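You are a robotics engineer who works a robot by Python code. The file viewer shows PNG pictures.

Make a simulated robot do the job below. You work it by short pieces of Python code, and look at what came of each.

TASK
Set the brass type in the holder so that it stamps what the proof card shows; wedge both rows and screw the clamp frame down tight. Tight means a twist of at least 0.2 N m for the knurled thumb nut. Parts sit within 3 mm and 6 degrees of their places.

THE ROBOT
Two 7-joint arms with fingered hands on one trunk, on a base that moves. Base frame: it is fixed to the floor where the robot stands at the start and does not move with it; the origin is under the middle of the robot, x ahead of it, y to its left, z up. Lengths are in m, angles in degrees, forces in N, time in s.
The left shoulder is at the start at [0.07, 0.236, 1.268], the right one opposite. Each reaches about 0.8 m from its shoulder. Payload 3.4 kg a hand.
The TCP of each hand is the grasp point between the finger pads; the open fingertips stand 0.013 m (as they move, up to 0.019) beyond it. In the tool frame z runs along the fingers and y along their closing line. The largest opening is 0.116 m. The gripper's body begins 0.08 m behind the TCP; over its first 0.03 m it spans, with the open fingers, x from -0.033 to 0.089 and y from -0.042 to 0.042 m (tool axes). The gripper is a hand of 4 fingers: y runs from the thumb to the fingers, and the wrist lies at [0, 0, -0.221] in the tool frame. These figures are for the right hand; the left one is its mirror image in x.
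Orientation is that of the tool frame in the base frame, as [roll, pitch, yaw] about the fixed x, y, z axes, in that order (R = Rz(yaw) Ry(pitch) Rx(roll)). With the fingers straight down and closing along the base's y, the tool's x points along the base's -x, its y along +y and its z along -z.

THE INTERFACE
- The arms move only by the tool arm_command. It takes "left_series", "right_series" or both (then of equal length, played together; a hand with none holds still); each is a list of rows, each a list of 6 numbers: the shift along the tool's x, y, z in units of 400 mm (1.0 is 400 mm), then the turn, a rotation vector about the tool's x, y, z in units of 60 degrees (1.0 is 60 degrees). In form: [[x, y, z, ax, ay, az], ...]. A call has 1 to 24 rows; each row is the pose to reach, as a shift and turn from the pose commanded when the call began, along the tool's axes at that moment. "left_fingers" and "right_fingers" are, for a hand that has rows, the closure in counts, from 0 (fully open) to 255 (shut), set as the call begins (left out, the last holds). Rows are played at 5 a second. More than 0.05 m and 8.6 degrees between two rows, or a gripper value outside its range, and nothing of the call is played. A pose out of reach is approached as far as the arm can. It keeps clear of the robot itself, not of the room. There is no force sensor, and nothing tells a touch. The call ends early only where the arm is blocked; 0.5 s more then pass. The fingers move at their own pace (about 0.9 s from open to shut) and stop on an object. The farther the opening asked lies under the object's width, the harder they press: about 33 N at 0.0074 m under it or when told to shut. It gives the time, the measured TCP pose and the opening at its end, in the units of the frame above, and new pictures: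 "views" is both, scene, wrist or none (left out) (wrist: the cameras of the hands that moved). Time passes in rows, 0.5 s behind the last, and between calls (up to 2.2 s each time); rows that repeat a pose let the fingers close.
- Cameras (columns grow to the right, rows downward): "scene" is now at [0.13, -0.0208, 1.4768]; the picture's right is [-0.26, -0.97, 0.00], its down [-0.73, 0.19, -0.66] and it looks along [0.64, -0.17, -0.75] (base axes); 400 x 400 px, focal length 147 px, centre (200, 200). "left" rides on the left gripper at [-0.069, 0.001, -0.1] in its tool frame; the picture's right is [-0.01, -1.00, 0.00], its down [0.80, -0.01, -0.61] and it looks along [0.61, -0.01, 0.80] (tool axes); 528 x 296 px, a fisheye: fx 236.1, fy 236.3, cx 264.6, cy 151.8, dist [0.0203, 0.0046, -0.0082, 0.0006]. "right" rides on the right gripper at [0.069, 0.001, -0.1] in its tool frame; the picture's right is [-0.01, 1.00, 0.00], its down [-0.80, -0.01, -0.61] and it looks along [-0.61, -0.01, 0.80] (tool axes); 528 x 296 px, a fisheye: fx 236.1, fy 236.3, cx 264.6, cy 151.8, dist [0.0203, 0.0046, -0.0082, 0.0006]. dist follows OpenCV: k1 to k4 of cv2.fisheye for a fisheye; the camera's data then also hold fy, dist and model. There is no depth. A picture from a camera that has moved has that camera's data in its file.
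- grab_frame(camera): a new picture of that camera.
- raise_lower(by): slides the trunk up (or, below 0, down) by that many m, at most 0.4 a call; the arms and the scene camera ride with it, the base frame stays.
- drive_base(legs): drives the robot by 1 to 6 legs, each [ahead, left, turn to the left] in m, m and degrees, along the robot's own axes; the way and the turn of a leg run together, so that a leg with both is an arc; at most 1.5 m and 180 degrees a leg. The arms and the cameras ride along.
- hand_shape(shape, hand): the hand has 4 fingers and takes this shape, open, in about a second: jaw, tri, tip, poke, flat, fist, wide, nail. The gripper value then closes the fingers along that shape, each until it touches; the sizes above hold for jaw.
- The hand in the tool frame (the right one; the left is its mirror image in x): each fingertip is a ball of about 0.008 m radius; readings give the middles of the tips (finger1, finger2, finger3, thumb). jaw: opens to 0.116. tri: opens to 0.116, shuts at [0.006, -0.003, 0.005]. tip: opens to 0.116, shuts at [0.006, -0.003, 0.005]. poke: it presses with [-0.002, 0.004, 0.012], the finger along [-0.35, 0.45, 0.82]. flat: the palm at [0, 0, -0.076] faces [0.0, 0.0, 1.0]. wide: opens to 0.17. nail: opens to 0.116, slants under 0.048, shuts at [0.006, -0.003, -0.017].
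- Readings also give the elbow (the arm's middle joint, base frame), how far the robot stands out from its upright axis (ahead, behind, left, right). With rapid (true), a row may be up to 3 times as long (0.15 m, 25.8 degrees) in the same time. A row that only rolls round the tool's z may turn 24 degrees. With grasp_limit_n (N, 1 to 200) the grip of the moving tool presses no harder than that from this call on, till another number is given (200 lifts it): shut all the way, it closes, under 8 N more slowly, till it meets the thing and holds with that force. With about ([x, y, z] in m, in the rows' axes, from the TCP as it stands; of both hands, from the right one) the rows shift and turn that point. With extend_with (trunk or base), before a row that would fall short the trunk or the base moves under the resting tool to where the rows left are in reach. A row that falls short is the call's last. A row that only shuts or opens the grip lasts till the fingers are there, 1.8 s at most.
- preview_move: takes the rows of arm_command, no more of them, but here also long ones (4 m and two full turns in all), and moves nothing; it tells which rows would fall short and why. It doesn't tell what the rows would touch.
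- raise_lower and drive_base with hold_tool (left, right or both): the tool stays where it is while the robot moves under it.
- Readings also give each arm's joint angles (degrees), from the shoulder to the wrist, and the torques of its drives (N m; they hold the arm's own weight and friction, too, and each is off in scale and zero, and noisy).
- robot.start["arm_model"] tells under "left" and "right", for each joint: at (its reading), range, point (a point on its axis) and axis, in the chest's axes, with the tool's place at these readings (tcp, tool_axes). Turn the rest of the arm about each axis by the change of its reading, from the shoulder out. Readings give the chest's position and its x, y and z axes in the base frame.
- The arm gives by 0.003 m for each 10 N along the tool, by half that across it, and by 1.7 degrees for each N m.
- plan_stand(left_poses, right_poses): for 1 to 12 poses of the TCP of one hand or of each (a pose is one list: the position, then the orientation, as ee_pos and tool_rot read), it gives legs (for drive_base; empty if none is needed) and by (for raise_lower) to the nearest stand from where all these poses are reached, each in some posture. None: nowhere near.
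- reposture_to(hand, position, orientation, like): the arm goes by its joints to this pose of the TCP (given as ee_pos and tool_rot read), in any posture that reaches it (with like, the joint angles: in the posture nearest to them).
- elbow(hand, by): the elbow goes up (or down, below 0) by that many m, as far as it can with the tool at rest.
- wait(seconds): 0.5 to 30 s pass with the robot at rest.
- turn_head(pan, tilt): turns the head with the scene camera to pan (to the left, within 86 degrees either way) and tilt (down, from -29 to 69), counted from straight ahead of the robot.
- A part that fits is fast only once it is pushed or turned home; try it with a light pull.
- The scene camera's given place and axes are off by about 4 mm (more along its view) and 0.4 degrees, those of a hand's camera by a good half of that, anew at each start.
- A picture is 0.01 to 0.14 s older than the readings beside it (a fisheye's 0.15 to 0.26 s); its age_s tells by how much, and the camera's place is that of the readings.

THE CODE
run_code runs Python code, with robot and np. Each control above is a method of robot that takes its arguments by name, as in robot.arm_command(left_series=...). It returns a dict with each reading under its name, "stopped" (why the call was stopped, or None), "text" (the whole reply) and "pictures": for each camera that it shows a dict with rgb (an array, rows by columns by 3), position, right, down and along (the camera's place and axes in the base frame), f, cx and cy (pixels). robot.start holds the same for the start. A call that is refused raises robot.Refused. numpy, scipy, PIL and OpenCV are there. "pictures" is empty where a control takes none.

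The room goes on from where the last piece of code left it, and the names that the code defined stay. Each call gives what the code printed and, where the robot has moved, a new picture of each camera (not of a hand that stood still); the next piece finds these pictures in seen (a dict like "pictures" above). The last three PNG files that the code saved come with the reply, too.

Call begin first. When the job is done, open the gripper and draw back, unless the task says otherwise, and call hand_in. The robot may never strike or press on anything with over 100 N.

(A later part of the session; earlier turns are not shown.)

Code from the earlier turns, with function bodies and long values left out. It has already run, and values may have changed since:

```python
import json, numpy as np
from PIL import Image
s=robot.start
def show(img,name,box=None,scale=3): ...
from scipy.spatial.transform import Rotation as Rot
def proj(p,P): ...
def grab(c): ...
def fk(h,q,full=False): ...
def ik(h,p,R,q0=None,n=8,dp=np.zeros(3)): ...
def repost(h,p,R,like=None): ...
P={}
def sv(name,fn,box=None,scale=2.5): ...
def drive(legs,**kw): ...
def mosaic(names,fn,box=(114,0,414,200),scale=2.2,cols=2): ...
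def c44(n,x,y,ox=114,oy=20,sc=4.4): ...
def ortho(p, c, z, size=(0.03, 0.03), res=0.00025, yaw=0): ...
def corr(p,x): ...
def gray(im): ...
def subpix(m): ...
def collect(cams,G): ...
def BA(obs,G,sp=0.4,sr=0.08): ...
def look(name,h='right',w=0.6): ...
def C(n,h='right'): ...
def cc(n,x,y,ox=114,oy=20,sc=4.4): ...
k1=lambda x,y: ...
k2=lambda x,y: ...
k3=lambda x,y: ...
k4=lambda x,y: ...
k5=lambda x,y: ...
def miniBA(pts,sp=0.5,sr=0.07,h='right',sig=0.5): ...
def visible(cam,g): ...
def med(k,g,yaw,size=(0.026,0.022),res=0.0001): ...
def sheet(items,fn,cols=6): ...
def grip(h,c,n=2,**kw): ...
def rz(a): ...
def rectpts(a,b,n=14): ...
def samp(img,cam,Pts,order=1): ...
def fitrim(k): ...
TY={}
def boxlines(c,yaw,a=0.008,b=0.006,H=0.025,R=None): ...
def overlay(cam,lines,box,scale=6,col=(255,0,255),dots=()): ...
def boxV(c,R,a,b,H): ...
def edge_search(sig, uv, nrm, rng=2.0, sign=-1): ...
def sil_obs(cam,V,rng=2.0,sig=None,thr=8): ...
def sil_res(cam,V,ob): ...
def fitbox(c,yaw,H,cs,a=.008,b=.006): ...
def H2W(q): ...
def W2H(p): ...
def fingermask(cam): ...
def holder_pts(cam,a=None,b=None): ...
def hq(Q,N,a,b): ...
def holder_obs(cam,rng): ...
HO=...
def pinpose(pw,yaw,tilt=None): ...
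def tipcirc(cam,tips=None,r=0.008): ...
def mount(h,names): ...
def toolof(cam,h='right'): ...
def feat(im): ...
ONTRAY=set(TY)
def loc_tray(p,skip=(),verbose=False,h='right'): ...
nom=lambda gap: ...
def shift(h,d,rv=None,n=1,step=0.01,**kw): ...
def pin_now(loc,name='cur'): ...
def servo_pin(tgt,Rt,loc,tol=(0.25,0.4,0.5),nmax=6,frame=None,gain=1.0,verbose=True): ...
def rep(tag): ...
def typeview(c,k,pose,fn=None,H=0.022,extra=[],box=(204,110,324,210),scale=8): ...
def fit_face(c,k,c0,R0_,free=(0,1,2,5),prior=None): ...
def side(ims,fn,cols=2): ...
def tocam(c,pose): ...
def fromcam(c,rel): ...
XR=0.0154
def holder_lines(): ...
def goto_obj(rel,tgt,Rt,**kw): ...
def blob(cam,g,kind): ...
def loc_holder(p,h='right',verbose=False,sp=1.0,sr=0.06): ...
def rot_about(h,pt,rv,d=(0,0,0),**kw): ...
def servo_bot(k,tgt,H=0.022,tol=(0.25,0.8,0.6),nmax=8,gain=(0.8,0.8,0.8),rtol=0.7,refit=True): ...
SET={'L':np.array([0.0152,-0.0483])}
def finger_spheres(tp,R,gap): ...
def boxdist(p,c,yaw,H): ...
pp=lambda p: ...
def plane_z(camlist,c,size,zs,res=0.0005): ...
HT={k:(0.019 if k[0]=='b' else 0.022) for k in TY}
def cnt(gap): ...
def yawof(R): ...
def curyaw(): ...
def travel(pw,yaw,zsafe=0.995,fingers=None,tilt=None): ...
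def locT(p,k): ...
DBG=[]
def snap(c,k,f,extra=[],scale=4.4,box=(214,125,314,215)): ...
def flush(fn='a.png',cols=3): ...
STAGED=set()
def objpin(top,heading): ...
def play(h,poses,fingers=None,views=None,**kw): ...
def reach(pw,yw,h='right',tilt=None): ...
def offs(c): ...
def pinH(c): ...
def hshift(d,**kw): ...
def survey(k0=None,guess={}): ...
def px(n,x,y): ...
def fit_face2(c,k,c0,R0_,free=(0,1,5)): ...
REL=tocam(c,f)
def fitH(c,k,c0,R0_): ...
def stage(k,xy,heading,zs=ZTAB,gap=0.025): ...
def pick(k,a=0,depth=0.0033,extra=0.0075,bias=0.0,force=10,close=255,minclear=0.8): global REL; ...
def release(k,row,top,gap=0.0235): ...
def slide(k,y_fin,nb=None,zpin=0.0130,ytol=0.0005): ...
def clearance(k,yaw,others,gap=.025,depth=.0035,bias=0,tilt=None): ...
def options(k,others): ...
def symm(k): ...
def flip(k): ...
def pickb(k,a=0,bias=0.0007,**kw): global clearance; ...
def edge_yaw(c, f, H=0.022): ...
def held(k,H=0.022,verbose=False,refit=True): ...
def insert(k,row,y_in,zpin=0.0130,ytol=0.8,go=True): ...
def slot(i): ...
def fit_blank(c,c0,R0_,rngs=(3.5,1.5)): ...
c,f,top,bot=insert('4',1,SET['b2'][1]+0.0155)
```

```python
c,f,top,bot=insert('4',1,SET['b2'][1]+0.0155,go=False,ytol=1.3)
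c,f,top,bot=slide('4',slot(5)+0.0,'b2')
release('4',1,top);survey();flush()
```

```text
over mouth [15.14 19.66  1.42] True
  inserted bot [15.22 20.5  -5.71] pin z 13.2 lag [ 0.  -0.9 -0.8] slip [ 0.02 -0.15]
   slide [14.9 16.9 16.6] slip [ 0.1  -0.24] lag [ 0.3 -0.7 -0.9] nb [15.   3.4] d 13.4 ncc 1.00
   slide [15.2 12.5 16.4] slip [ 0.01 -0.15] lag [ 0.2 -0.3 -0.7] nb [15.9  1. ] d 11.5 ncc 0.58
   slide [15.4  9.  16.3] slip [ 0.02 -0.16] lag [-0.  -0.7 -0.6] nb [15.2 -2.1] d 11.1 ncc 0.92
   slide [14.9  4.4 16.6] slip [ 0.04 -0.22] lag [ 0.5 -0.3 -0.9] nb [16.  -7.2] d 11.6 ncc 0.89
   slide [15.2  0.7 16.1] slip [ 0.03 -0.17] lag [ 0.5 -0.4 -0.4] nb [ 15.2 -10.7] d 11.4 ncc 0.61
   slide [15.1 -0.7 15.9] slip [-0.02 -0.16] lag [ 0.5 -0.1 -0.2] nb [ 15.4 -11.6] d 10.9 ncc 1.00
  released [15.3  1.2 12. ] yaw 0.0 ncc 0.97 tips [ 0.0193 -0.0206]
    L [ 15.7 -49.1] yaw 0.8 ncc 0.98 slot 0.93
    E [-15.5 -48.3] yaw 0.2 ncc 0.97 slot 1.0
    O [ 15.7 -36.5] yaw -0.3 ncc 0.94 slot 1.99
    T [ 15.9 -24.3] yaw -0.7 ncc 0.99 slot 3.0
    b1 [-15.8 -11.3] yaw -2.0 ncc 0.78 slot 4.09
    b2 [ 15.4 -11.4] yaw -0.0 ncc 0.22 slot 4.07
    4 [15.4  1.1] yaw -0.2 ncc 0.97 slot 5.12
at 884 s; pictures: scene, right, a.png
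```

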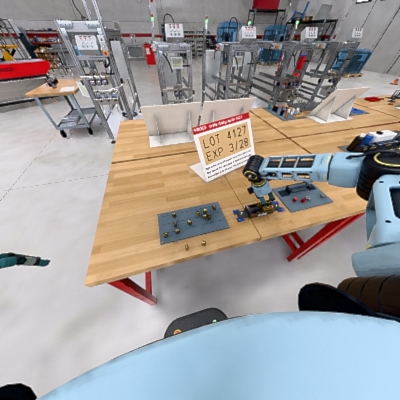

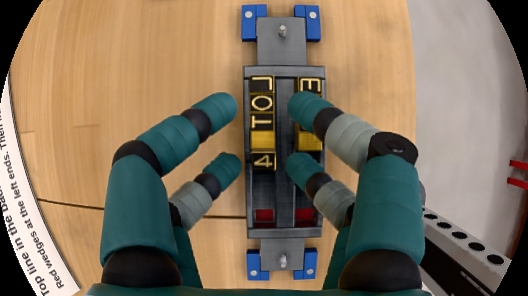

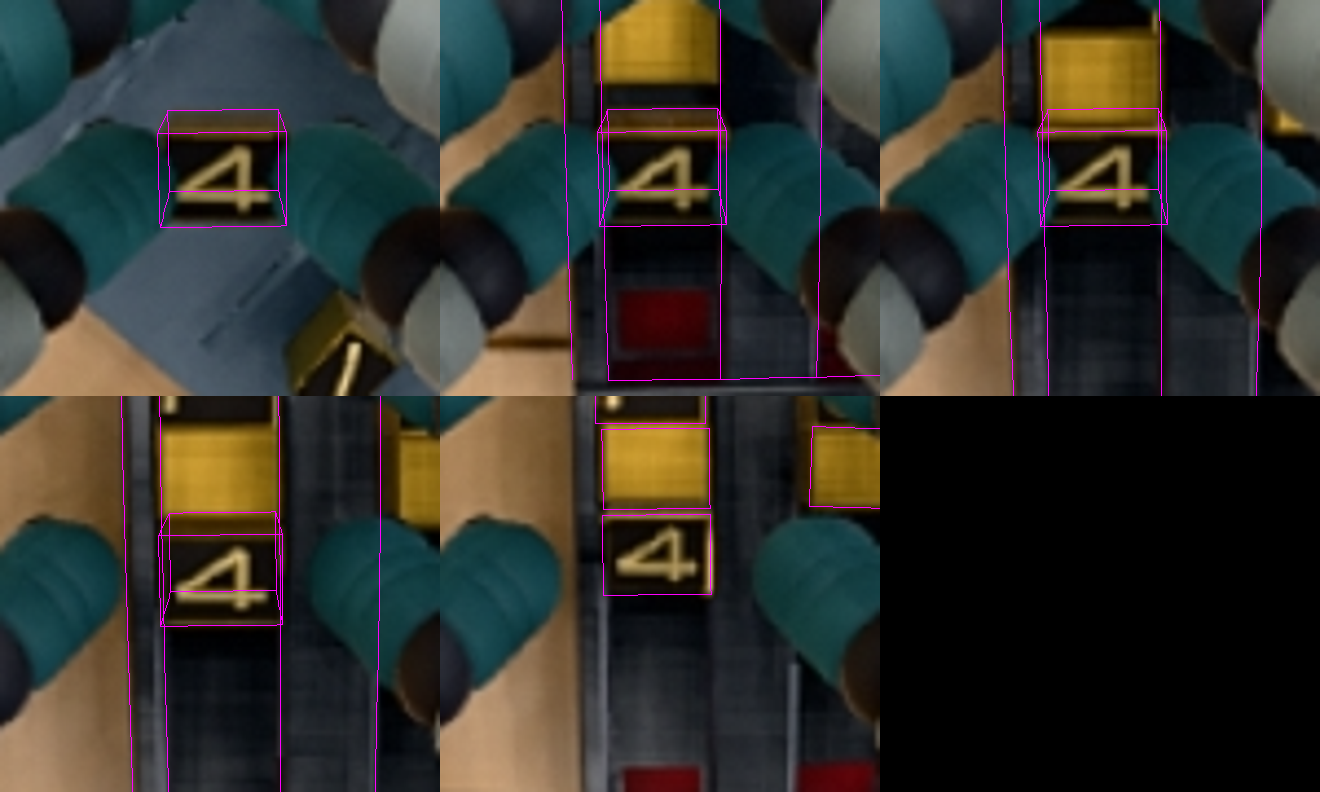

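```python
def insert2(k,row,y,**kw):
    try: return insert(k,row,y,ytol=kw.pop('ytol',1.2),**kw)
    except AssertionError: return insert(k,row,y,go=False,ytol=1.3,**kw)
pickb('3',0,bias=0.0007)
c,f,top,bot=insert2('3',-1,SET['4'][1]+0.014)
release('3',-1,top)
flip('/')
pickb('/',0,bias=0.0007)
c,f,top,bot=insert2('/',-1,SET['3'][1]+0.0155)
c,f,top,bot=slide('/',slot(6)+0.0008,'3')
release('/',-1,top);survey();flush()
```

```text
pick 3 yaw 96 clear [(24.2, '7'), (29.9, '5')] (0.01, 21.6, array([ 101.,   -1., -116.,   94.,  -83.,   93.,   84.]))
  it 6 e [-0.35  0.33  0.41] rv [-0.3  0.1  0.2] obj [-0.2 -0.1  0. ] 0.97
  gap 0.0046 [ 0.0112 -0.0143] moved [1.98 0.57 0.  ] -3.0 pin-face [-1.63 -0.22 -3.81]
  lifted slip [ 0.03 -0.02 -0.  ] 0.4 ncc 0.94 rel [ -2.35   9.39 129.26]
  over mouth [-15.5   15.94   2.39] True
  inserted bot [-15.28  14.02  -4.89] pin z 13.3 lag [-0.4  1.8 -0.5] slip [ 0.14 -0.15]
  released [-15.3  14.   12. ] yaw 0.2 ncc 0.97 tips [ 0.0196 -0.0203]
pick / yaw 184 clear [(8.2, '5'), (19.4, '2a')] (0.0, 31.7, array([  94.,    9., -108.,  102., -121.,   74.,    9.]))
  it 2 e [-0.44 -0.   -0.14] rv [-0.3 -0.1  0.3] obj [-0.   0.2  0. ] 0.98
  gap 0.0025 [ 0.0159 -0.0114] moved [-0.77  0.56  0.  ] 1.6 pin-face [ 1.23  0.11 -3.16]
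  lifted slip [-0.03 -0.03 -0.  ] 0.2 ncc 0.95 rel [  0.5    8.94 129.82]
  over mouth [-15.18  28.79   2.13] True
  inserted bot [-15.51  29.21  -6.09] pin z 12.7 lag [ 0.1 -0.4 -0. ] slip [-0.18 -0.05]
   slide [-15.4  25.3  15.3] slip [-0.38 -0.09] lag [-0.2 -0.1  0.4] nb [-15.2  13.4] d 11.9 ncc 0.95
   slide [-15.5  21.4  16.3] slip [-0.35 -0.08] lag [-0.3 -0.1 -0.1] nb [-15.2   9.4] d 12.0 ncc 0.94
   slide [-15.8  17.   15.7] slip [-0.18 -0.04] lag [0.2 0.3 0.5] nb [-15.3   4.9] d 12.1 ncc 0.95
   slide [-16.   13.1  16.2] slip [-0.29 -0.05] lag [ 0.3  0.2 -0. ] nb [-15.2   1. ] d 12.1 ncc 0.95
   slide [-16.   13.1  16.2] slip [-0.22 -0.03] lag [ 0.3 -0.5 -0. ] nb [-15.1   1. ] d 12.2 ncc 0.96
   slide [-15.7  12.3  16.4] slip [-0.28 -0.02] lag [-0.  -0.5 -0.2] nb [-15.    0.3] d 12.0 ncc 0.94
  released [-15.7  12.8  12. ] yaw 0.0 ncc 0.97 tips [ 0.0201 -0.018 ]
    L [ 15.6 -49. ] yaw 0.5 ncc 0.98 slot 0.94
    E [-15.5 -48.1] yaw 0.6 ncc 0.98 slot 1.02
    X [-15.5 -35.9] yaw 0.5 ncc 0.98 slot 2.04
    P [-15.3 -23.8] yaw 1.5 ncc 0.98 slot 3.04
    b1 [-15.9 -11.8] yaw 1.9 ncc 1.0 slot 4.04
    4 [15.7 -0.3] yaw 1.2 ncc 0.97 slot 5.0
    3 [-15.    0.5] yaw 0.1 ncc 0.95 slot 5.07
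    / [-15.7  13. ] yaw -0.4 ncc 0.97 slot 6.11
at 993 s; pictures: scene, right, a.png
```

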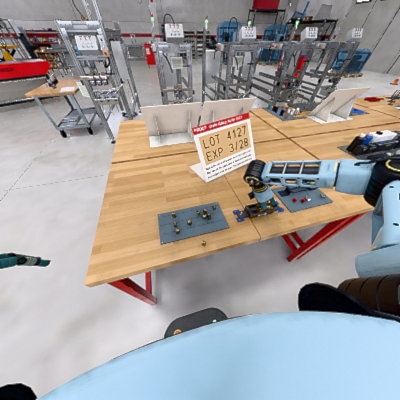

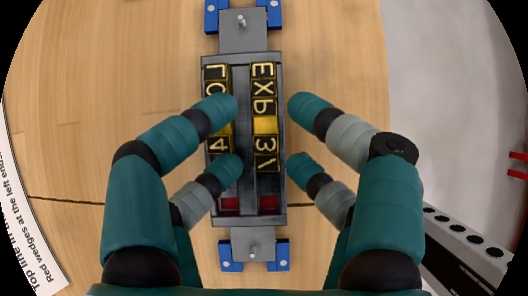

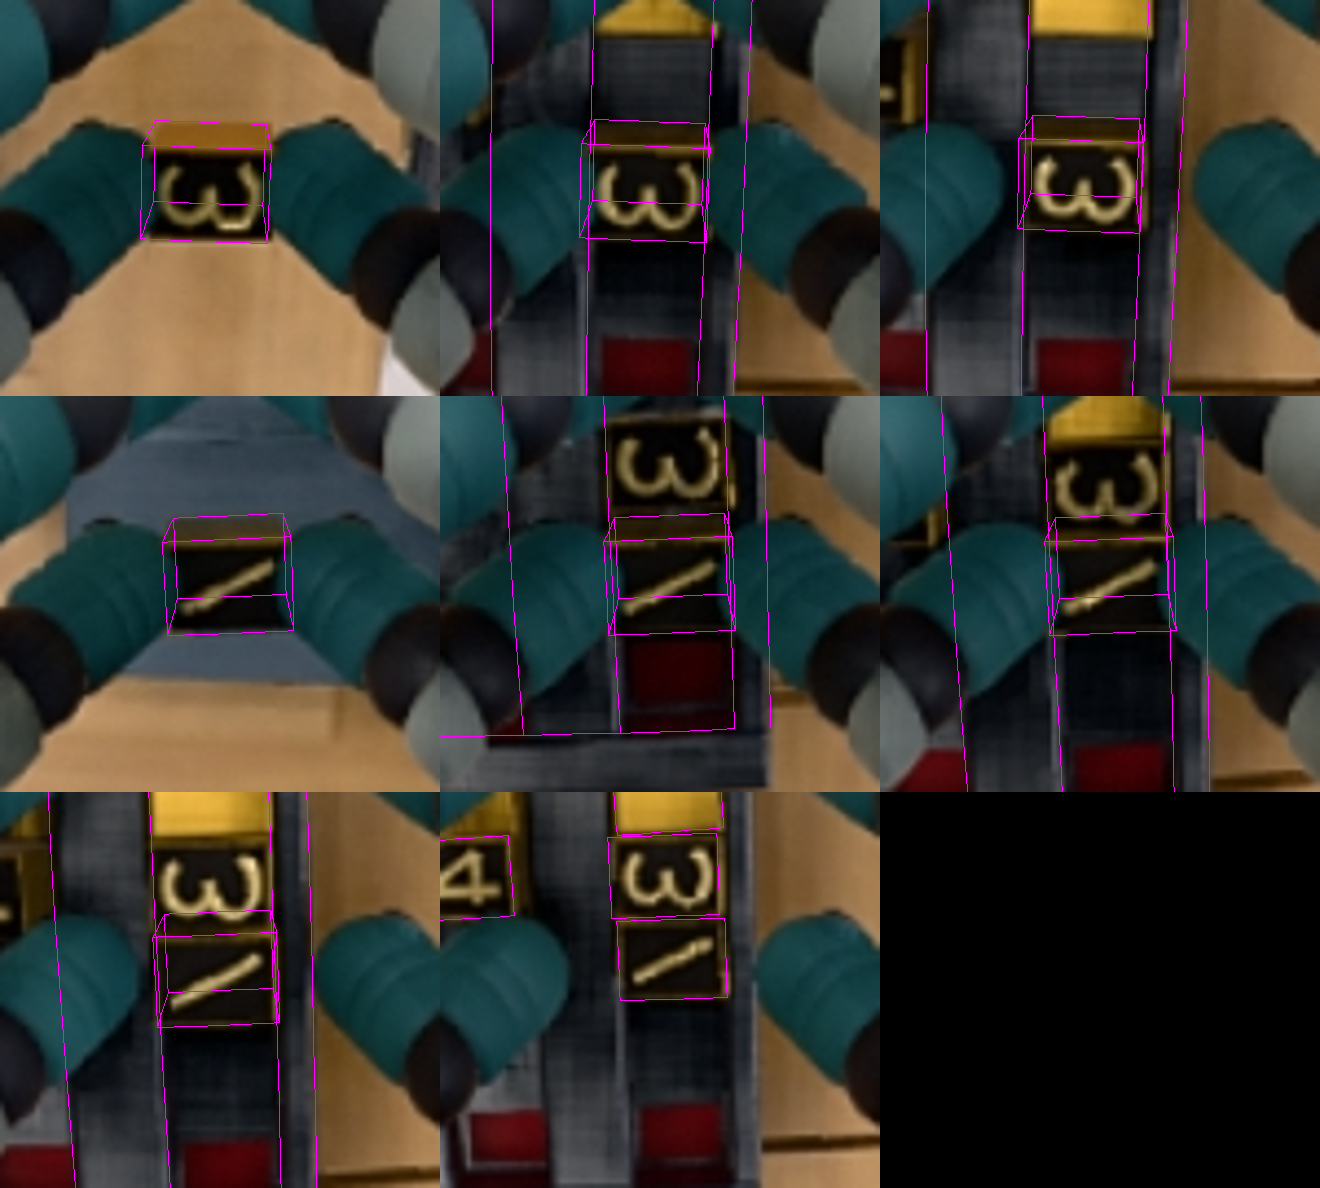

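```python
T8=med('8',TY['8']['c'],TY['8']['yaw'],(0.018,0.014),0.00003)
side([Image.fromarray(T8),Image.fromarray(np.ascontiguousarray(T8[::-1,::-1]))],'a.png')
g=feat(T8);m=g>(g.max()*0.6)
w=[(np.where(r)[0].max()-np.where(r)[0].min())*0.03 if r.any() else 0 for r in m[:, 40:-40]]
print('top loop width',max(w[60:280]),'bottom',max(w[320:540]))
show(s['pictures']['right']['rgb'][::-1,::-1],'b.png',(215,0,345,80),9)
for k in ('8','1','2a'): options(k,ONTRAY|STAGED)
```

```text
top loop width 8.28 bottom 8.31
  8 0 yaw 149 [(-2.0, (4.7, 'J')), (0, (3.3, '1')), (2.0, (1.8, '1'))] (0.0, 36.3)
  8 180 yaw -31 [(-2.0, (4.8, '1')), (0, (4.1, '1')), (2.0, (3.6, '1'))] (0.0, 21.1)
  8 90 yaw 239 [(-4.0, (-1.8, '2b')), (0, (-2.6, '2b')), (4.0, (-3.7, '2b'))] (0.0, 47.4)
  8 -90 yaw 59 [(-4.0, (-1.6, '2b')), (0, (-0.4, '2b')), (4.0, (0.9, '2b'))] (0.01, 13.8)
  1 0 yaw 91 [(-2.0, (-3.2, '8')), (0, (-4.2, '8')), (2.0, (-4.4, '8'))] (0.0, 22.0)
  1 180 yaw 271 [(-2.0, (-1.4, '8')), (0, (0.2, '8')), (2.0, (1.9, '8'))] (0.0, 25.8)
  1 90 yaw 181 [(-4.0, (-11.3, '2b')), (0, (-10.2, '2b')), (4.0, (-6.8, '2b'))] (0.03, 27.7)
  1 -90 yaw 1 [(-4.0, (-7.5, '2b')), (0, (-9.7, '2b')), (4.0, (-11.2, '2b'))] (0.0, 16.6)
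  2a 0 yaw 273 [(-2.0, (-1.1, '5')), (0, (-1.4, '5')), (2.0, (-1.6, '5'))] (0.0, 40.8)
  2a 180 yaw 93 [(-2.0, (-0.4, '5')), (0, (-0.2, '5')), (2.0, (0.1, '5'))] (0.01, 10.9)
  2a 90 yaw 3 [(-4.0, (8.3, '5')), (0, (8.9, '5')), (4.0, (9.5, '5'))] (2.66, 4.9)
  2a -90 yaw 183 [(-4.0, (7.6, 'F')), (0, (9.3, 'F')), (4.0, (11.8, 'F'))] (0.0, 39.4)
at 993 s; pictures: a.png, b.png
```

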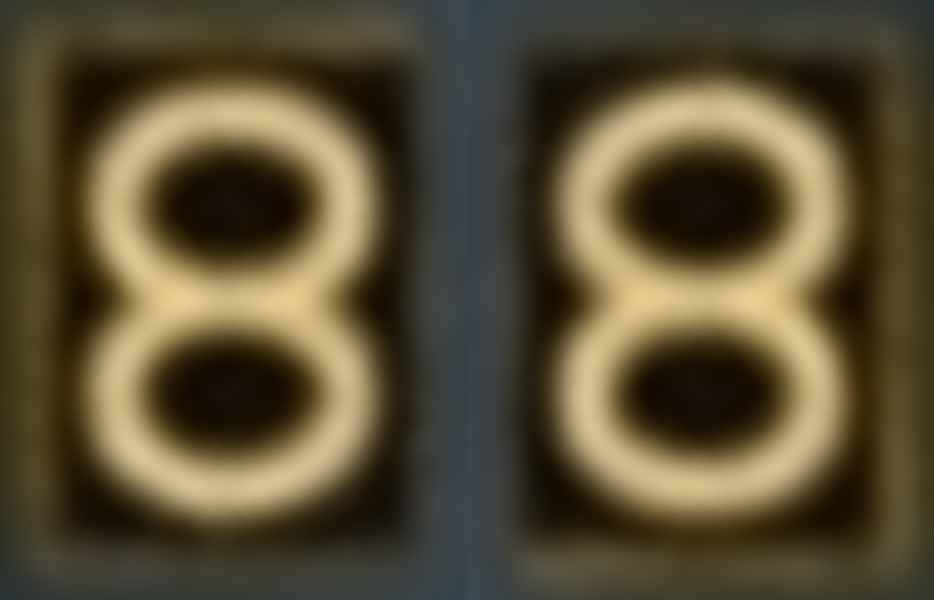

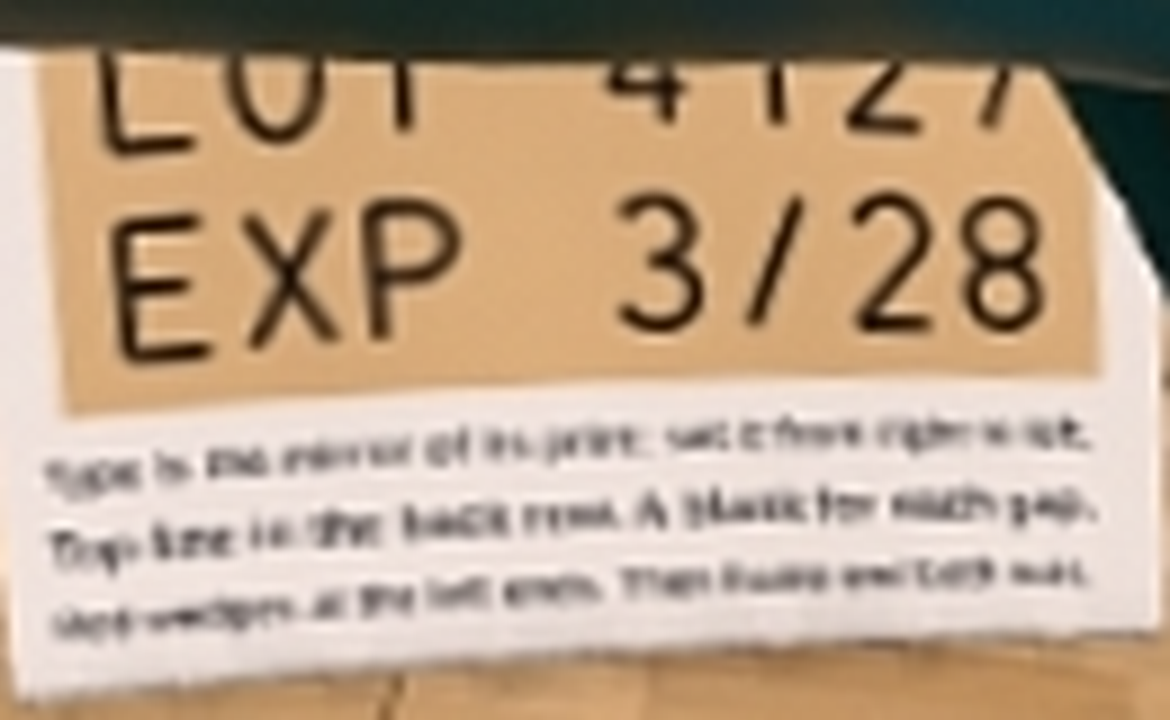

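```python
pickb('8',0,bias=-0.0005,extra=0.007)
stage('8',(0.585,0.158),0,zs=0.9073,gap=0.025);DBG.clear()
pickb('1',0,bias=0.0007)
c,f,top,bot=insert2('1',1,SET['/'][1]+0.0135)
release('1',1,top)
pickb('2b',0,bias=0.0003,extra=0.007)
c,f,top,bot=insert2('2b',1,SET['1'][1]+0.0155)
c,f,top,bot=slide('2b',slot(7)+0.0005,'1')
release('2b',1,top);survey();flush()
```

```text
pick 8 yaw 149 clear [(3.6, '1'), (3.6, 'J')] (0.0, 35.7, array([  93.,   32., -108.,  100., -121.,   79.,   16.]))
  it 3 e [-0.36  0.04 -0.01] rv [-0.3 -0.1 -0.1] obj [ 0.3 -0.1  0. ] 0.97
  gap 0.0008 [ 0.0148 -0.012 ] moved [-0.72  0.53  0.  ] 0.9 pin-face [ 1.14 -0.99 -3.52]
  lifted slip [-0.02  0.01  0.  ] 0.2 ncc 0.96 rel [  0.41  10.09 129.63]
stage yaw 89 tilt 29.8
staged 8 [0.5865 0.1555 0.9293] -0.9 ncc 0.95 dz 0.6
pick 1 yaw 91 clear [(8.2, '2b'), (13.5, '8')] (0.0, 21.6, array([  99.,   18., -117.,   84.,  -92.,   93.,   63.]))
  it 3 e [-0.3   0.01  0.04] rv [0.1 0.3 0.5] obj [ 0.  -0.1  0. ] 0.98
  gap 0.0037 [ 0.0132 -0.0142] moved [0.93 0.37 0.  ] -0.4 pin-face [-0.63  0.27 -3.29]
  lifted slip [-0.07  0.04 -0.  ] 0.1 ncc 0.95 rel [ -1.36   8.81 129.7 ]
  over mouth [15.48 26.25  1.16] True
  inserted bot [15.39 25.62 -6.25] pin z 12.5 lag [0.1 0.7 0.8] slip [ 0.1 -0. ]
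  released [15.9 25.5 12. ] yaw 0.1 ncc 0.98 tips [ 0.0183 -0.0195]
pick 2b yaw 169 clear [(6.1, 'J'), (23.8, 'R')] (0.0, 31.2, array([  90.,   41., -104.,  113., -126.,   76.,    1.]))
  it 3 e [ 0.36 -0.36 -0.46] rv [ 0.1 -0.1 -0.2] obj [-0.1  0.   0. ] 0.96
  gap 0.0029 [ 0.0119 -0.015 ] moved [0.86 0.34 0.  ] 0.6 pin-face [-1.24  0.29 -2.94]
  lifted slip [ 0.    0.05 -0.  ] -0.2 ncc 0.95 rel [ -1.95   8.75 130.05]
  over mouth [15.44 41.88  1.76] True
  inserted bot [15.22 42.24 -6.19] pin z 12.9 lag [ 0.4 -0.4 -0.3] slip [ 0.18 -0.05]
   slide [15.3 38.3 15.8] slip [ 0.06 -0.11] lag [-0.1  0.   0.1] nb [15.7 25.5] d 12.8 ncc 0.97
   slide [15.3 33.8 15.5] slip [ 0.07 -0.04] lag [-0.   0.6  0.4] nb [15.7 21.5] d 12.3 ncc 0.97
   slide [15.1 29.7 15.4] slip [ 0.25 -0.04] lag [0.4 0.7 0.5] nb [15.5 17.5] d 12.2 ncc 0.97
   slide [15.7 25.3 15.3] slip [ 0.14 -0.1 ] lag [-0.1  1.   0.6] nb [15.7 13.1] d 12.2 ncc 0.98
   slide [15.9 23.4 16. ] slip [ 0.05 -0.02] lag [-0.3  1.8  0.2] nb [15.7 11.3] d 12.2 ncc 0.98
  released [15.3 23.8 12. ] yaw 2.1 ncc 0.97 tips [ 0.0178 -0.0211]
    L [ 15.6 -49.1] yaw 0.4 ncc 0.98 slot 0.93
    E [-15.4 -48.3] yaw 0.2 ncc 0.98 slot 1.0
    X [-15.3 -36.1] yaw 0.2 ncc 0.97 slot 2.02
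    O [ 15.8 -36.5] yaw -0.2 ncc 0.97 slot 1.98
    T [ 16.  -24.6] yaw -0.1 ncc 0.98 slot 2.97
    b2 [ 15.6 -12.7] yaw -2.4 ncc 1.0 slot 3.97
    4 [15.9 -0.5] yaw 0.1 ncc 0.98 slot 4.99
    / [-15.6  12. ] yaw 0.2 ncc 0.95 slot 6.02
    1 [15.7 11.3] yaw -0.8 ncc 0.98 slot 5.97
    2b [15.3 23.7] yaw 0.3 ncc 0.98 slot 7.0
at 1108 s; pictures: scene, right, a.png
```

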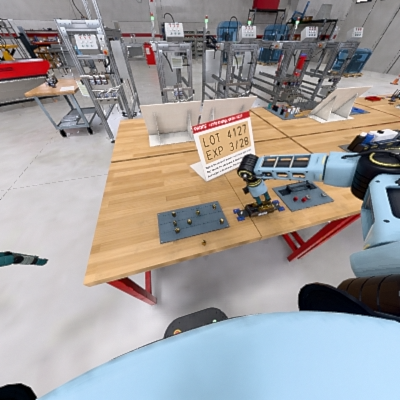

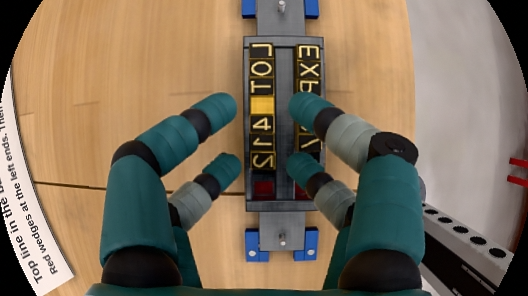

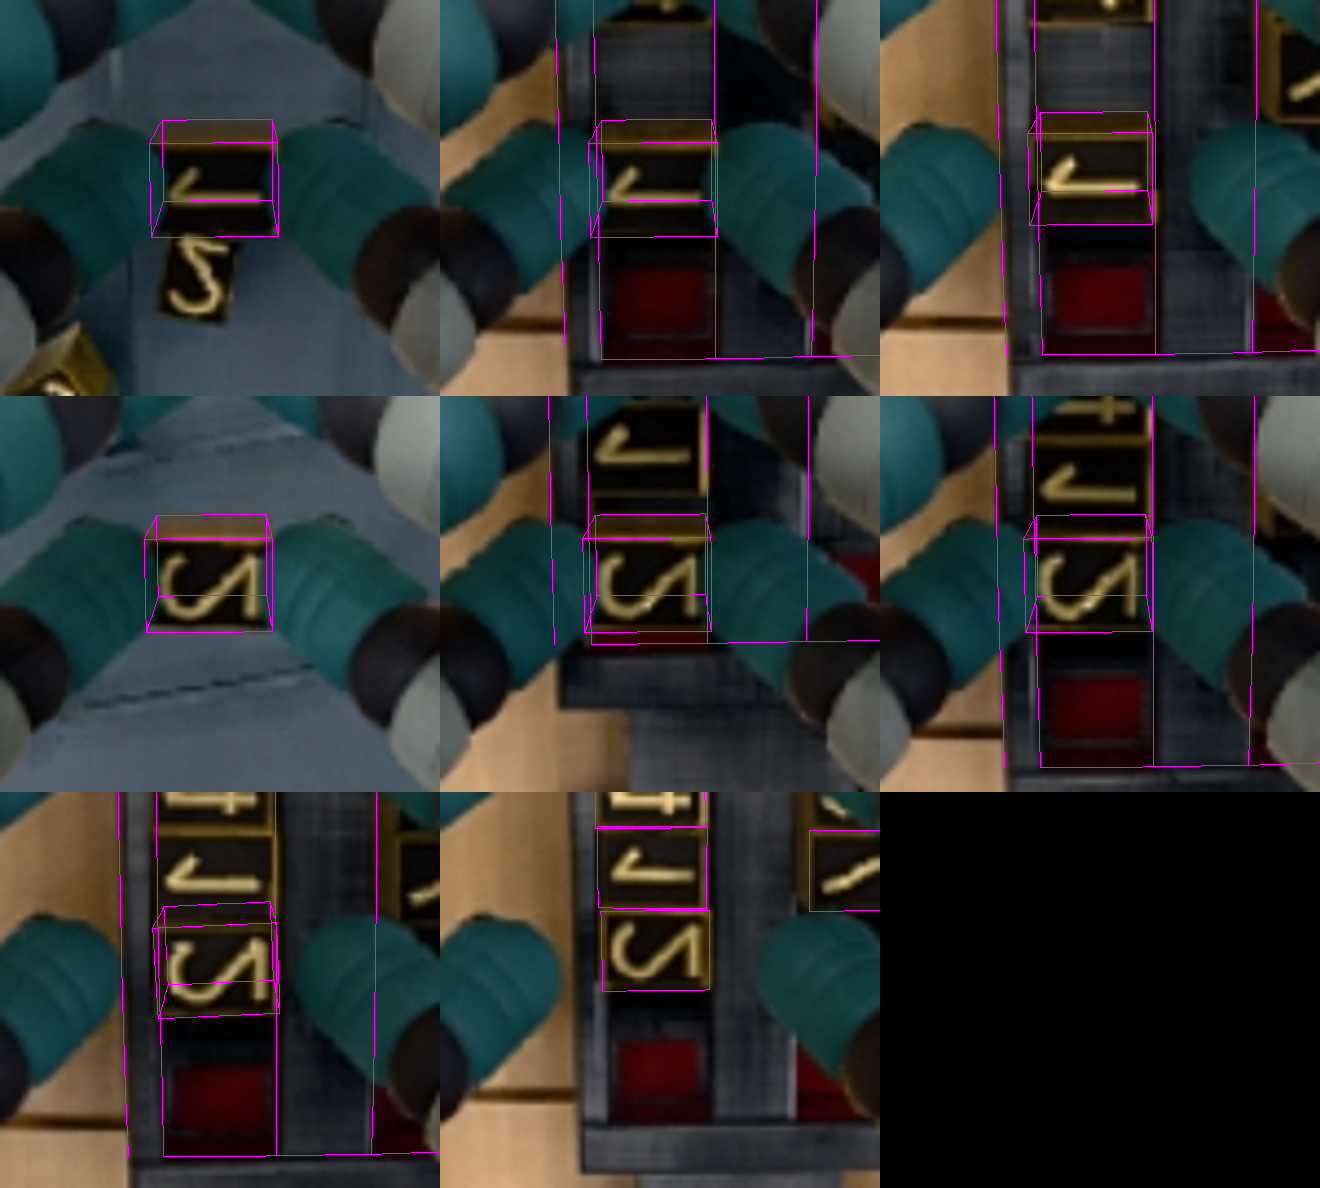

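```python
pickb('2a',-90,bias=0.001)
stage('2a',(0.51,0.335),55,gap=0.021);DBG.clear()
pickb('2a',0,bias=0.001)
c,f,top,bot=insert2('2a',-1,SET['2b'][1]+0.0135)
release('2a',-1,top);survey()
pickb('8',0,bias=0.0007);flush()
```

```text
pick 2a yaw 183 clear [(9.8, 'F'), (17.3, 'R')] (0.0, 40.7, array([  93.,   18., -106.,  102., -122.,   71.,   -0.]))
  it 1 e [-0.43 -0.25 -0.31] rv [0.1 0.1 0.2] obj [ 0.1 -0.1  0. ] 0.96
  gap 0.0006 [ 0.0128 -0.0094] moved [-0.79  0.19  0.  ] 0.7 pin-face [ 1.19  1.01 -3.  ]
  lifted slip [-0.03 -0.02  0.  ] 0.1 ncc 0.95 rel [  0.48   8.02 129.87]
stage yaw 54 tilt 30.1
staged 2a [0.5116 0.3338 0.922 ] 55.6 ncc 0.93 dz -0.3
pick 2a yaw 146 clear [(29.0, '7'), (32.1, '5')] (0.01, 29.0, array([ 104.,    7., -116.,  115., -106.,   86.,   54.]))
  it 3 e [ 0.35  0.29 -0.16] rv [-0.1 -0.2  0.1] obj [0.3 0.  0. ] 0.95
  gap 0.0033 [ 0.013  -0.0136] moved [-0.02  0.2   0.  ] 2.1 pin-face [-0.25  0.5  -3.34]
  lifted slip [-0.04 -0.06 -0.  ] -0.7 ncc 0.94 rel [ -0.97   8.6  129.62]
  over mouth [-15.47  38.39   1.17] True
  inserted bot [-16.    38.12  -5.34] pin z 13.3 lag [ 0.3  0.3 -0.5] slip [-0.11  0.07]
  released [-15.6  39.4  12. ] yaw 0.4 ncc 0.96 tips [ 0.0198 -0.0201]
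    L [ 15.6 -49. ] yaw 0.6 ncc 0.98 slot 0.94
    E [-15.5 -48.2] yaw 0.4 ncc 0.97 slot 1.01
    X [-15.5 -36. ] yaw -0.1 ncc 0.98 slot 2.03
    O [ 15.7 -36.4] yaw 0.1 ncc 0.97 slot 1.99
    T [ 15.9 -24.5] yaw -0.6 ncc 0.99 slot 2.98
    P [-15.2 -24.1] yaw 2.1 ncc 0.98 slot 3.02
    b1 [-15.8 -11.8] yaw -0.2 ncc 1.0 slot 4.04
    b2 [ 15.3 -12.3] yaw -2.1 ncc 1.0 slot 4.0
    3 [-15.1  -0.1] yaw 0.5 ncc 0.96 slot 5.02
    / [-15.6  12.1] yaw -1.2 ncc 0.98 slot 6.03
    2a [-15.5  39.6] yaw 0.8 ncc 0.96 slot 8.32
pick 8 yaw 89 clear [(39.4, '6'), (99, None)] (0.0, 21.3, array([ 103.,   30., -119.,  100.,  -94.,   94.,   69.]))
  it 3 e [ 0.39 -0.69  0.52] rv [-0.2 -0.2  0.1] obj [-1.5 -0.5  0. ] 0.96
  gap 0.0054 [ 0.0124 -0.0161] moved [0.77 0.13 0.  ] -0.2 pin-face [-1.12  1.15 -3.93]
  lifted slip [-0.02  0.02 -0.  ] 0.4 ncc 0.91 rel [ -1.83   8.04 128.95]
at 1202 s; pictures: scene, right, a.png
```

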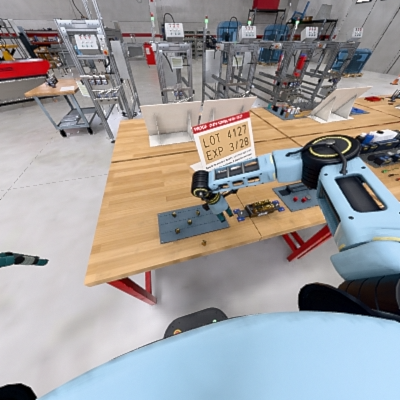

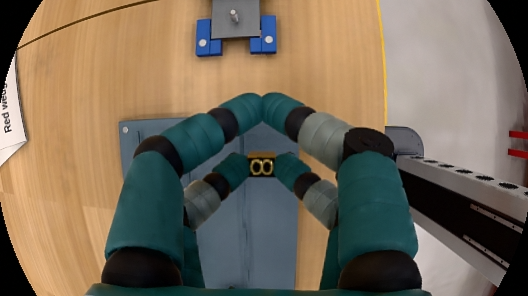

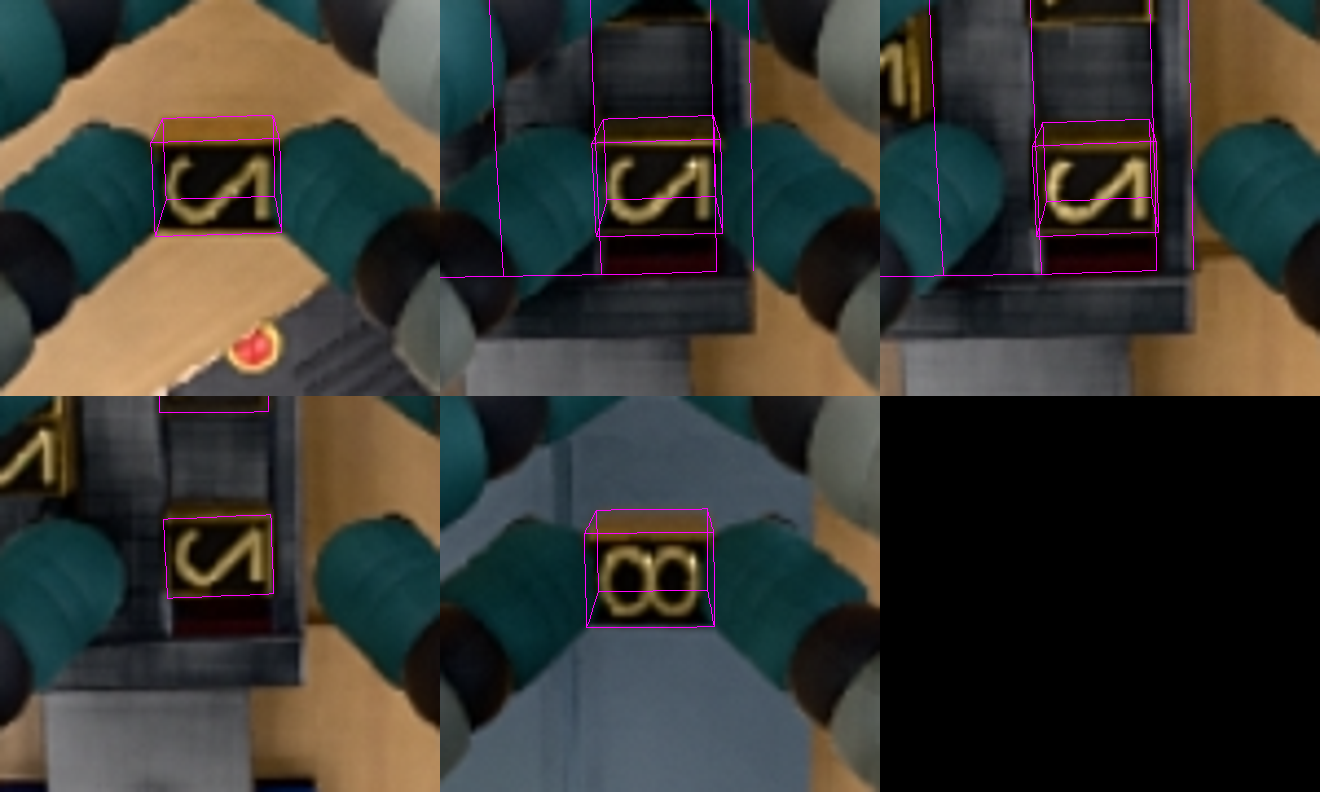

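```python
k='8';H=0.022;X=-XR
pw,yw=objpin(H2W([X,0.0555,H+0.016]),HO['yaw']);travel(pw,yw,zsafe=1.0)
servo_bot(k,[X,0.0555,0.015],H,tol=(1,1.2,1.5),nmax=4)
servo_bot(k,[X,0.0555,0.005],H,tol=(.7,1,1),nmax=3)
c,f,top,bot,ok=servo_bot(k,[X,0.0545,0.0017],H,tol=(.7,1,.5),nmax=8,gain=(.6,.6,.6));print(bot*1000)
def overpush(k,nb,y_fin,X,z=0.0016,stp=0.002,H=0.022,half=0.006):
    c,f,top,bot,_=held(k,H)
    for i in range(14):
        if bot[1]<y_fin+0.0005: break
        hshift([(X-bot[0])*.4,-min(stp,bot[1]-y_fin),(z-bot[2])*.5],step=0.001);c,f,top,bot,_=held(k,H)
        g=H2W([SET[nb][0],min(SET[nb][1],bot[1]-.006-half),HT[nb]-.010]);fn=fitH(c,nb,g,rz(HO['yaw']));q=W2H(fn[0]);d=(bot[1]-q[1])*1000
        print('   push',(bot*1000).round(1),'nb',(q[:2]*1000).round(1),'d %.1f ncc %.2f'%(d,fn[2]))
        moved=q[1]<SET[nb][1]-0.0005
        if fn[2]>.8: SET[nb]=q[:2]
        if moved and d>7.5+half*1000: print('tipping?');break
    snap(c,k,f,holder_lines());return c,f,top,bot
c,f,top,bot=overpush('8','2a',0.046,X);flush()
```

```text
[-16.0221  54.8842   1.8267]
   push [-15.9  52.9   1.8] nb [-15.6  39.4] d 13.5 ncc 0.92
   push [-15.4  50.9   1.3] nb [-15.8  39.2] d 11.8 ncc 0.91
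   push [-15.2  47.3   1.3] nb [-15.7  37.4] d 9.8 ncc 0.94
   push [-15.2  47.3   1.2] nb [-15.7  37.4] d 9.8 ncc 0.94
   push [-14.8  45.7   0.2] nb [-15.7  34.8] d 10.9 ncc 0.93
at 1222 s; pictures: scene, right, a.png
```

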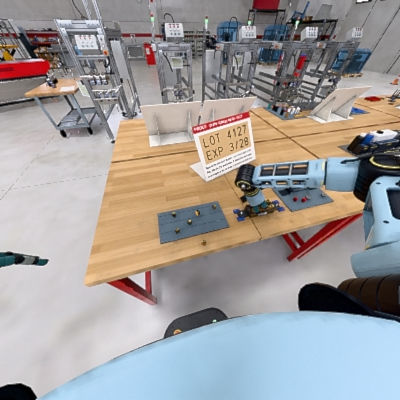

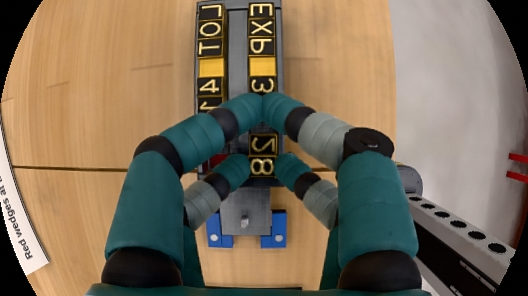

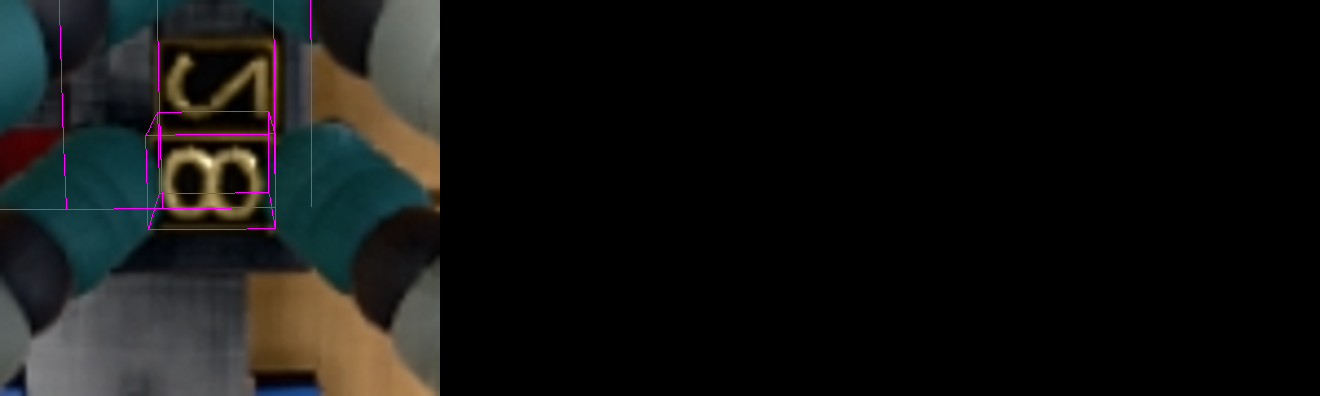

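```python
hshift([0,0.002,0.001]);hshift([0,0.0,0.003]);hshift([0,0.012,0.001],step=0.004)
c,f,top,bot,_=held('8',verbose=True);loc_holder(P['cur'],verbose=True);print(edge_yaw(c,f))
fn=fitH(c,'2a',H2W([*SET['2a'],.012]),rz(HO['yaw']));print(W2H(fn[0])*1000,fn[2])
typeview(c,'8',f,'a.png',extra=boxlines(fn[0],0,H=.012,R=fn[1]),box=(224,100,304,195),scale=12)
```

```text
top [-14.29  60.39  27.58] bot [-14.25  60.41   5.58] rpy [ 0.06 -0.09 -0.16] slip [-0.15 -0.23] 0.8 ncc 0.93
loc n 120 2 dx [-0.38  0.1  -0.21  0.01  0.   -0.03] [('sBL', [0.18, 0.04]), ('sFL', [-0.05, 0.04])]
[(np.float64(-0.77), np.float64(-0.07), 7), (np.float64(-0.42), np.float64(0.25), 47)]
[-15.3218  35.1459  12.    ] 0.4040922506275414
at 1225 s; pictures: scene, right, a.png
```

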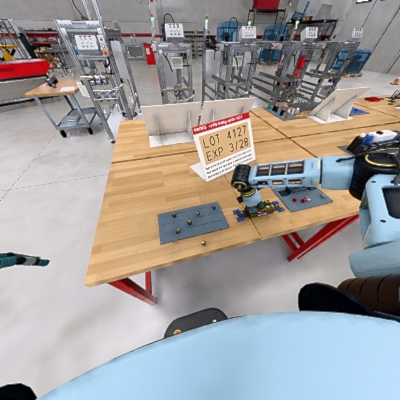

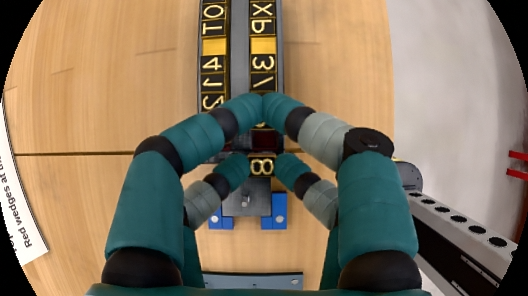

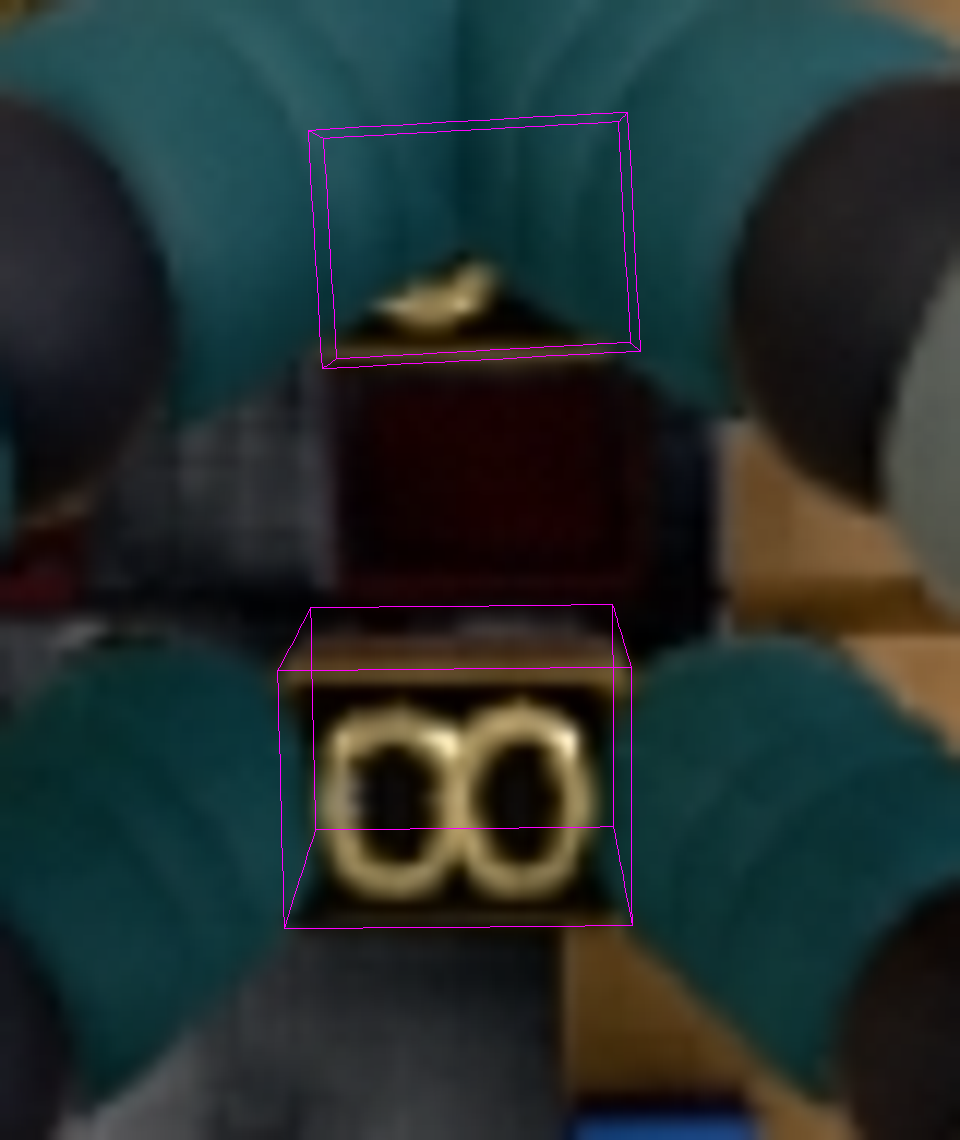

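```python
def retilt(deg):
    global REL
    REL=(REL[0],REL[1]@Rot.from_euler('x',deg,degrees=True).as_matrix())
REL=tocam(c,f)
for d_ in (4,5,6):
    R_=f[1]@Rot.from_euler('x',d_,degrees=True).as_matrix();print(d_,(proj(c,f[0]+R_@[0,-.006,-.022])+.5-[224,100])*12)
retilt(5.0)
c,f,top,bot,ok=servo_bot('8',[X,0.0500,0.005],H,tol=(.7,1,1),nmax=5)
c,f,top,bot,ok=servo_bot('8',[X,0.0480,0.0025],H,tol=(.6,.8,.6),nmax=6,gain=(.6,.6,.6));print(bot*1000);snap(c,'8',f,holder_lines())
c,f,top,bot=overpush('8','2a',0.0415,X,z=0.002);flush()
```

```text
4 [462.571  634.7271]
5 [462.6886 641.823 ]
6 [462.8045 648.9483]
[-15.3509  48.7086   2.562 ]
   push [-15.4  46.4   2.3] nb [-15.7  34.3] d 12.0 ncc 0.94
   push [-14.9  44.4   2.1] nb [-15.7  32.4] d 12.1 ncc 0.93
   push [-15.4  42.5   1. ] nb [-15.8  30.5] d 12.0 ncc 0.94
   push [-16.   40.8   1.8] nb [-15.9  28.8] d 11.9 ncc 0.94
at 1239 s; pictures: scene, right, a.png
```

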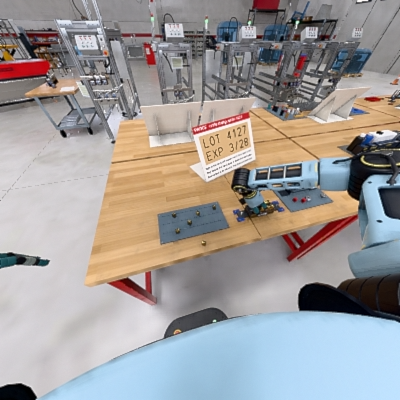

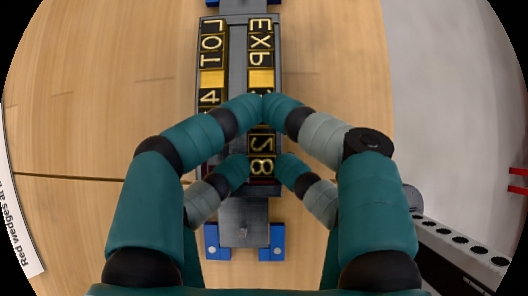

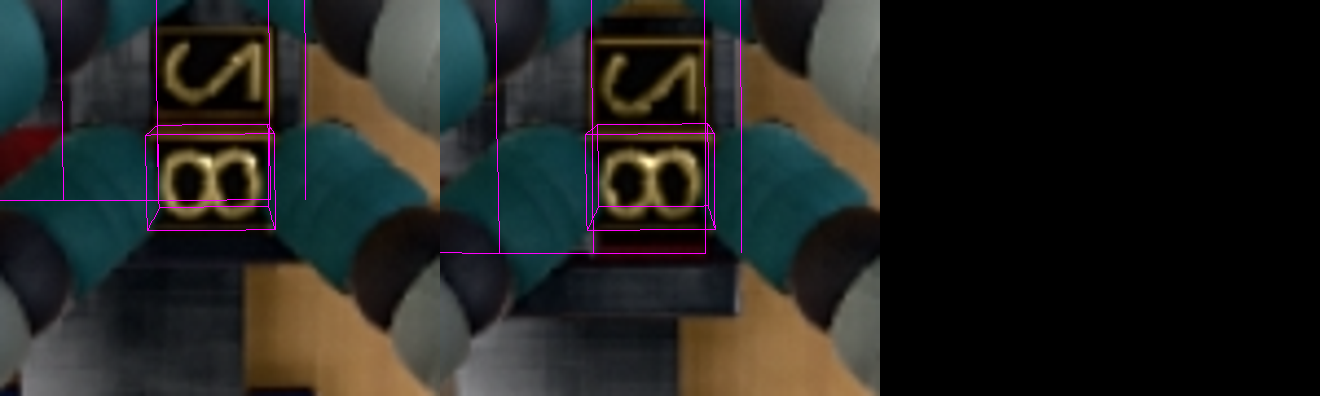

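```python
c,f,top,bot=insert('8',-1,0.0435,go=False,ytol=1.2)
c,f,top,bot=slide('8',slot(8)+0.0006,'2a')
release('8',-1,top);survey();flush()
```

```text
over mouth [-15.45  43.4    2.21] True
  inserted bot [-15.42  42.79  -4.83] pin z 13.1 lag [-0.   0.6  0.1] slip [ 0.02 -0.01]
   slide [-15.4  39.   18. ] slip [ 0.04 -0.05] lag [-0.  -0.1 -0.8] nb [-16.  27.] d 12.0 ncc 0.92
   slide [-15.4  36.3  18. ] slip [ 0.04 -0.02] lag [-0.1 -0.6 -1.4] nb [-16.   24.1] d 12.2 ncc 0.90
  released [-15.6  36.8  12. ] yaw -0.1 ncc 0.94 tips [ 0.0199 -0.0202]
    L [ 15.6 -49.1] yaw 0.7 ncc 0.98 slot 0.94
    E [-15.5 -48.2] yaw 1.1 ncc 0.98 slot 1.01
    X [-15.4 -36. ] yaw 0.0 ncc 0.98 slot 2.03
    O [ 15.6 -36.5] yaw -0.2 ncc 0.97 slot 1.99
    T [ 15.8 -24.3] yaw -0.7 ncc 0.98 slot 3.0
    P [-15.2 -24.1] yaw 1.8 ncc 0.97 slot 3.02
    b1 [-15.8 -11.8] yaw 0.2 ncc 1.0 slot 4.04
    3 [-15.1  -0.2] yaw -0.4 ncc 0.95 slot 5.01
    / [-15.7  12. ] yaw -0.2 ncc 0.98 slot 6.02
    2b [15.5 23.6] yaw 0.8 ncc 0.97 slot 6.99
    2a [-16.   24.2] yaw 1.6 ncc 0.96 slot 7.04
    8 [-15.8  36.7] yaw 0.2 ncc 0.95 slot 8.08
at 1253 s; pictures: scene, right, a.png
```

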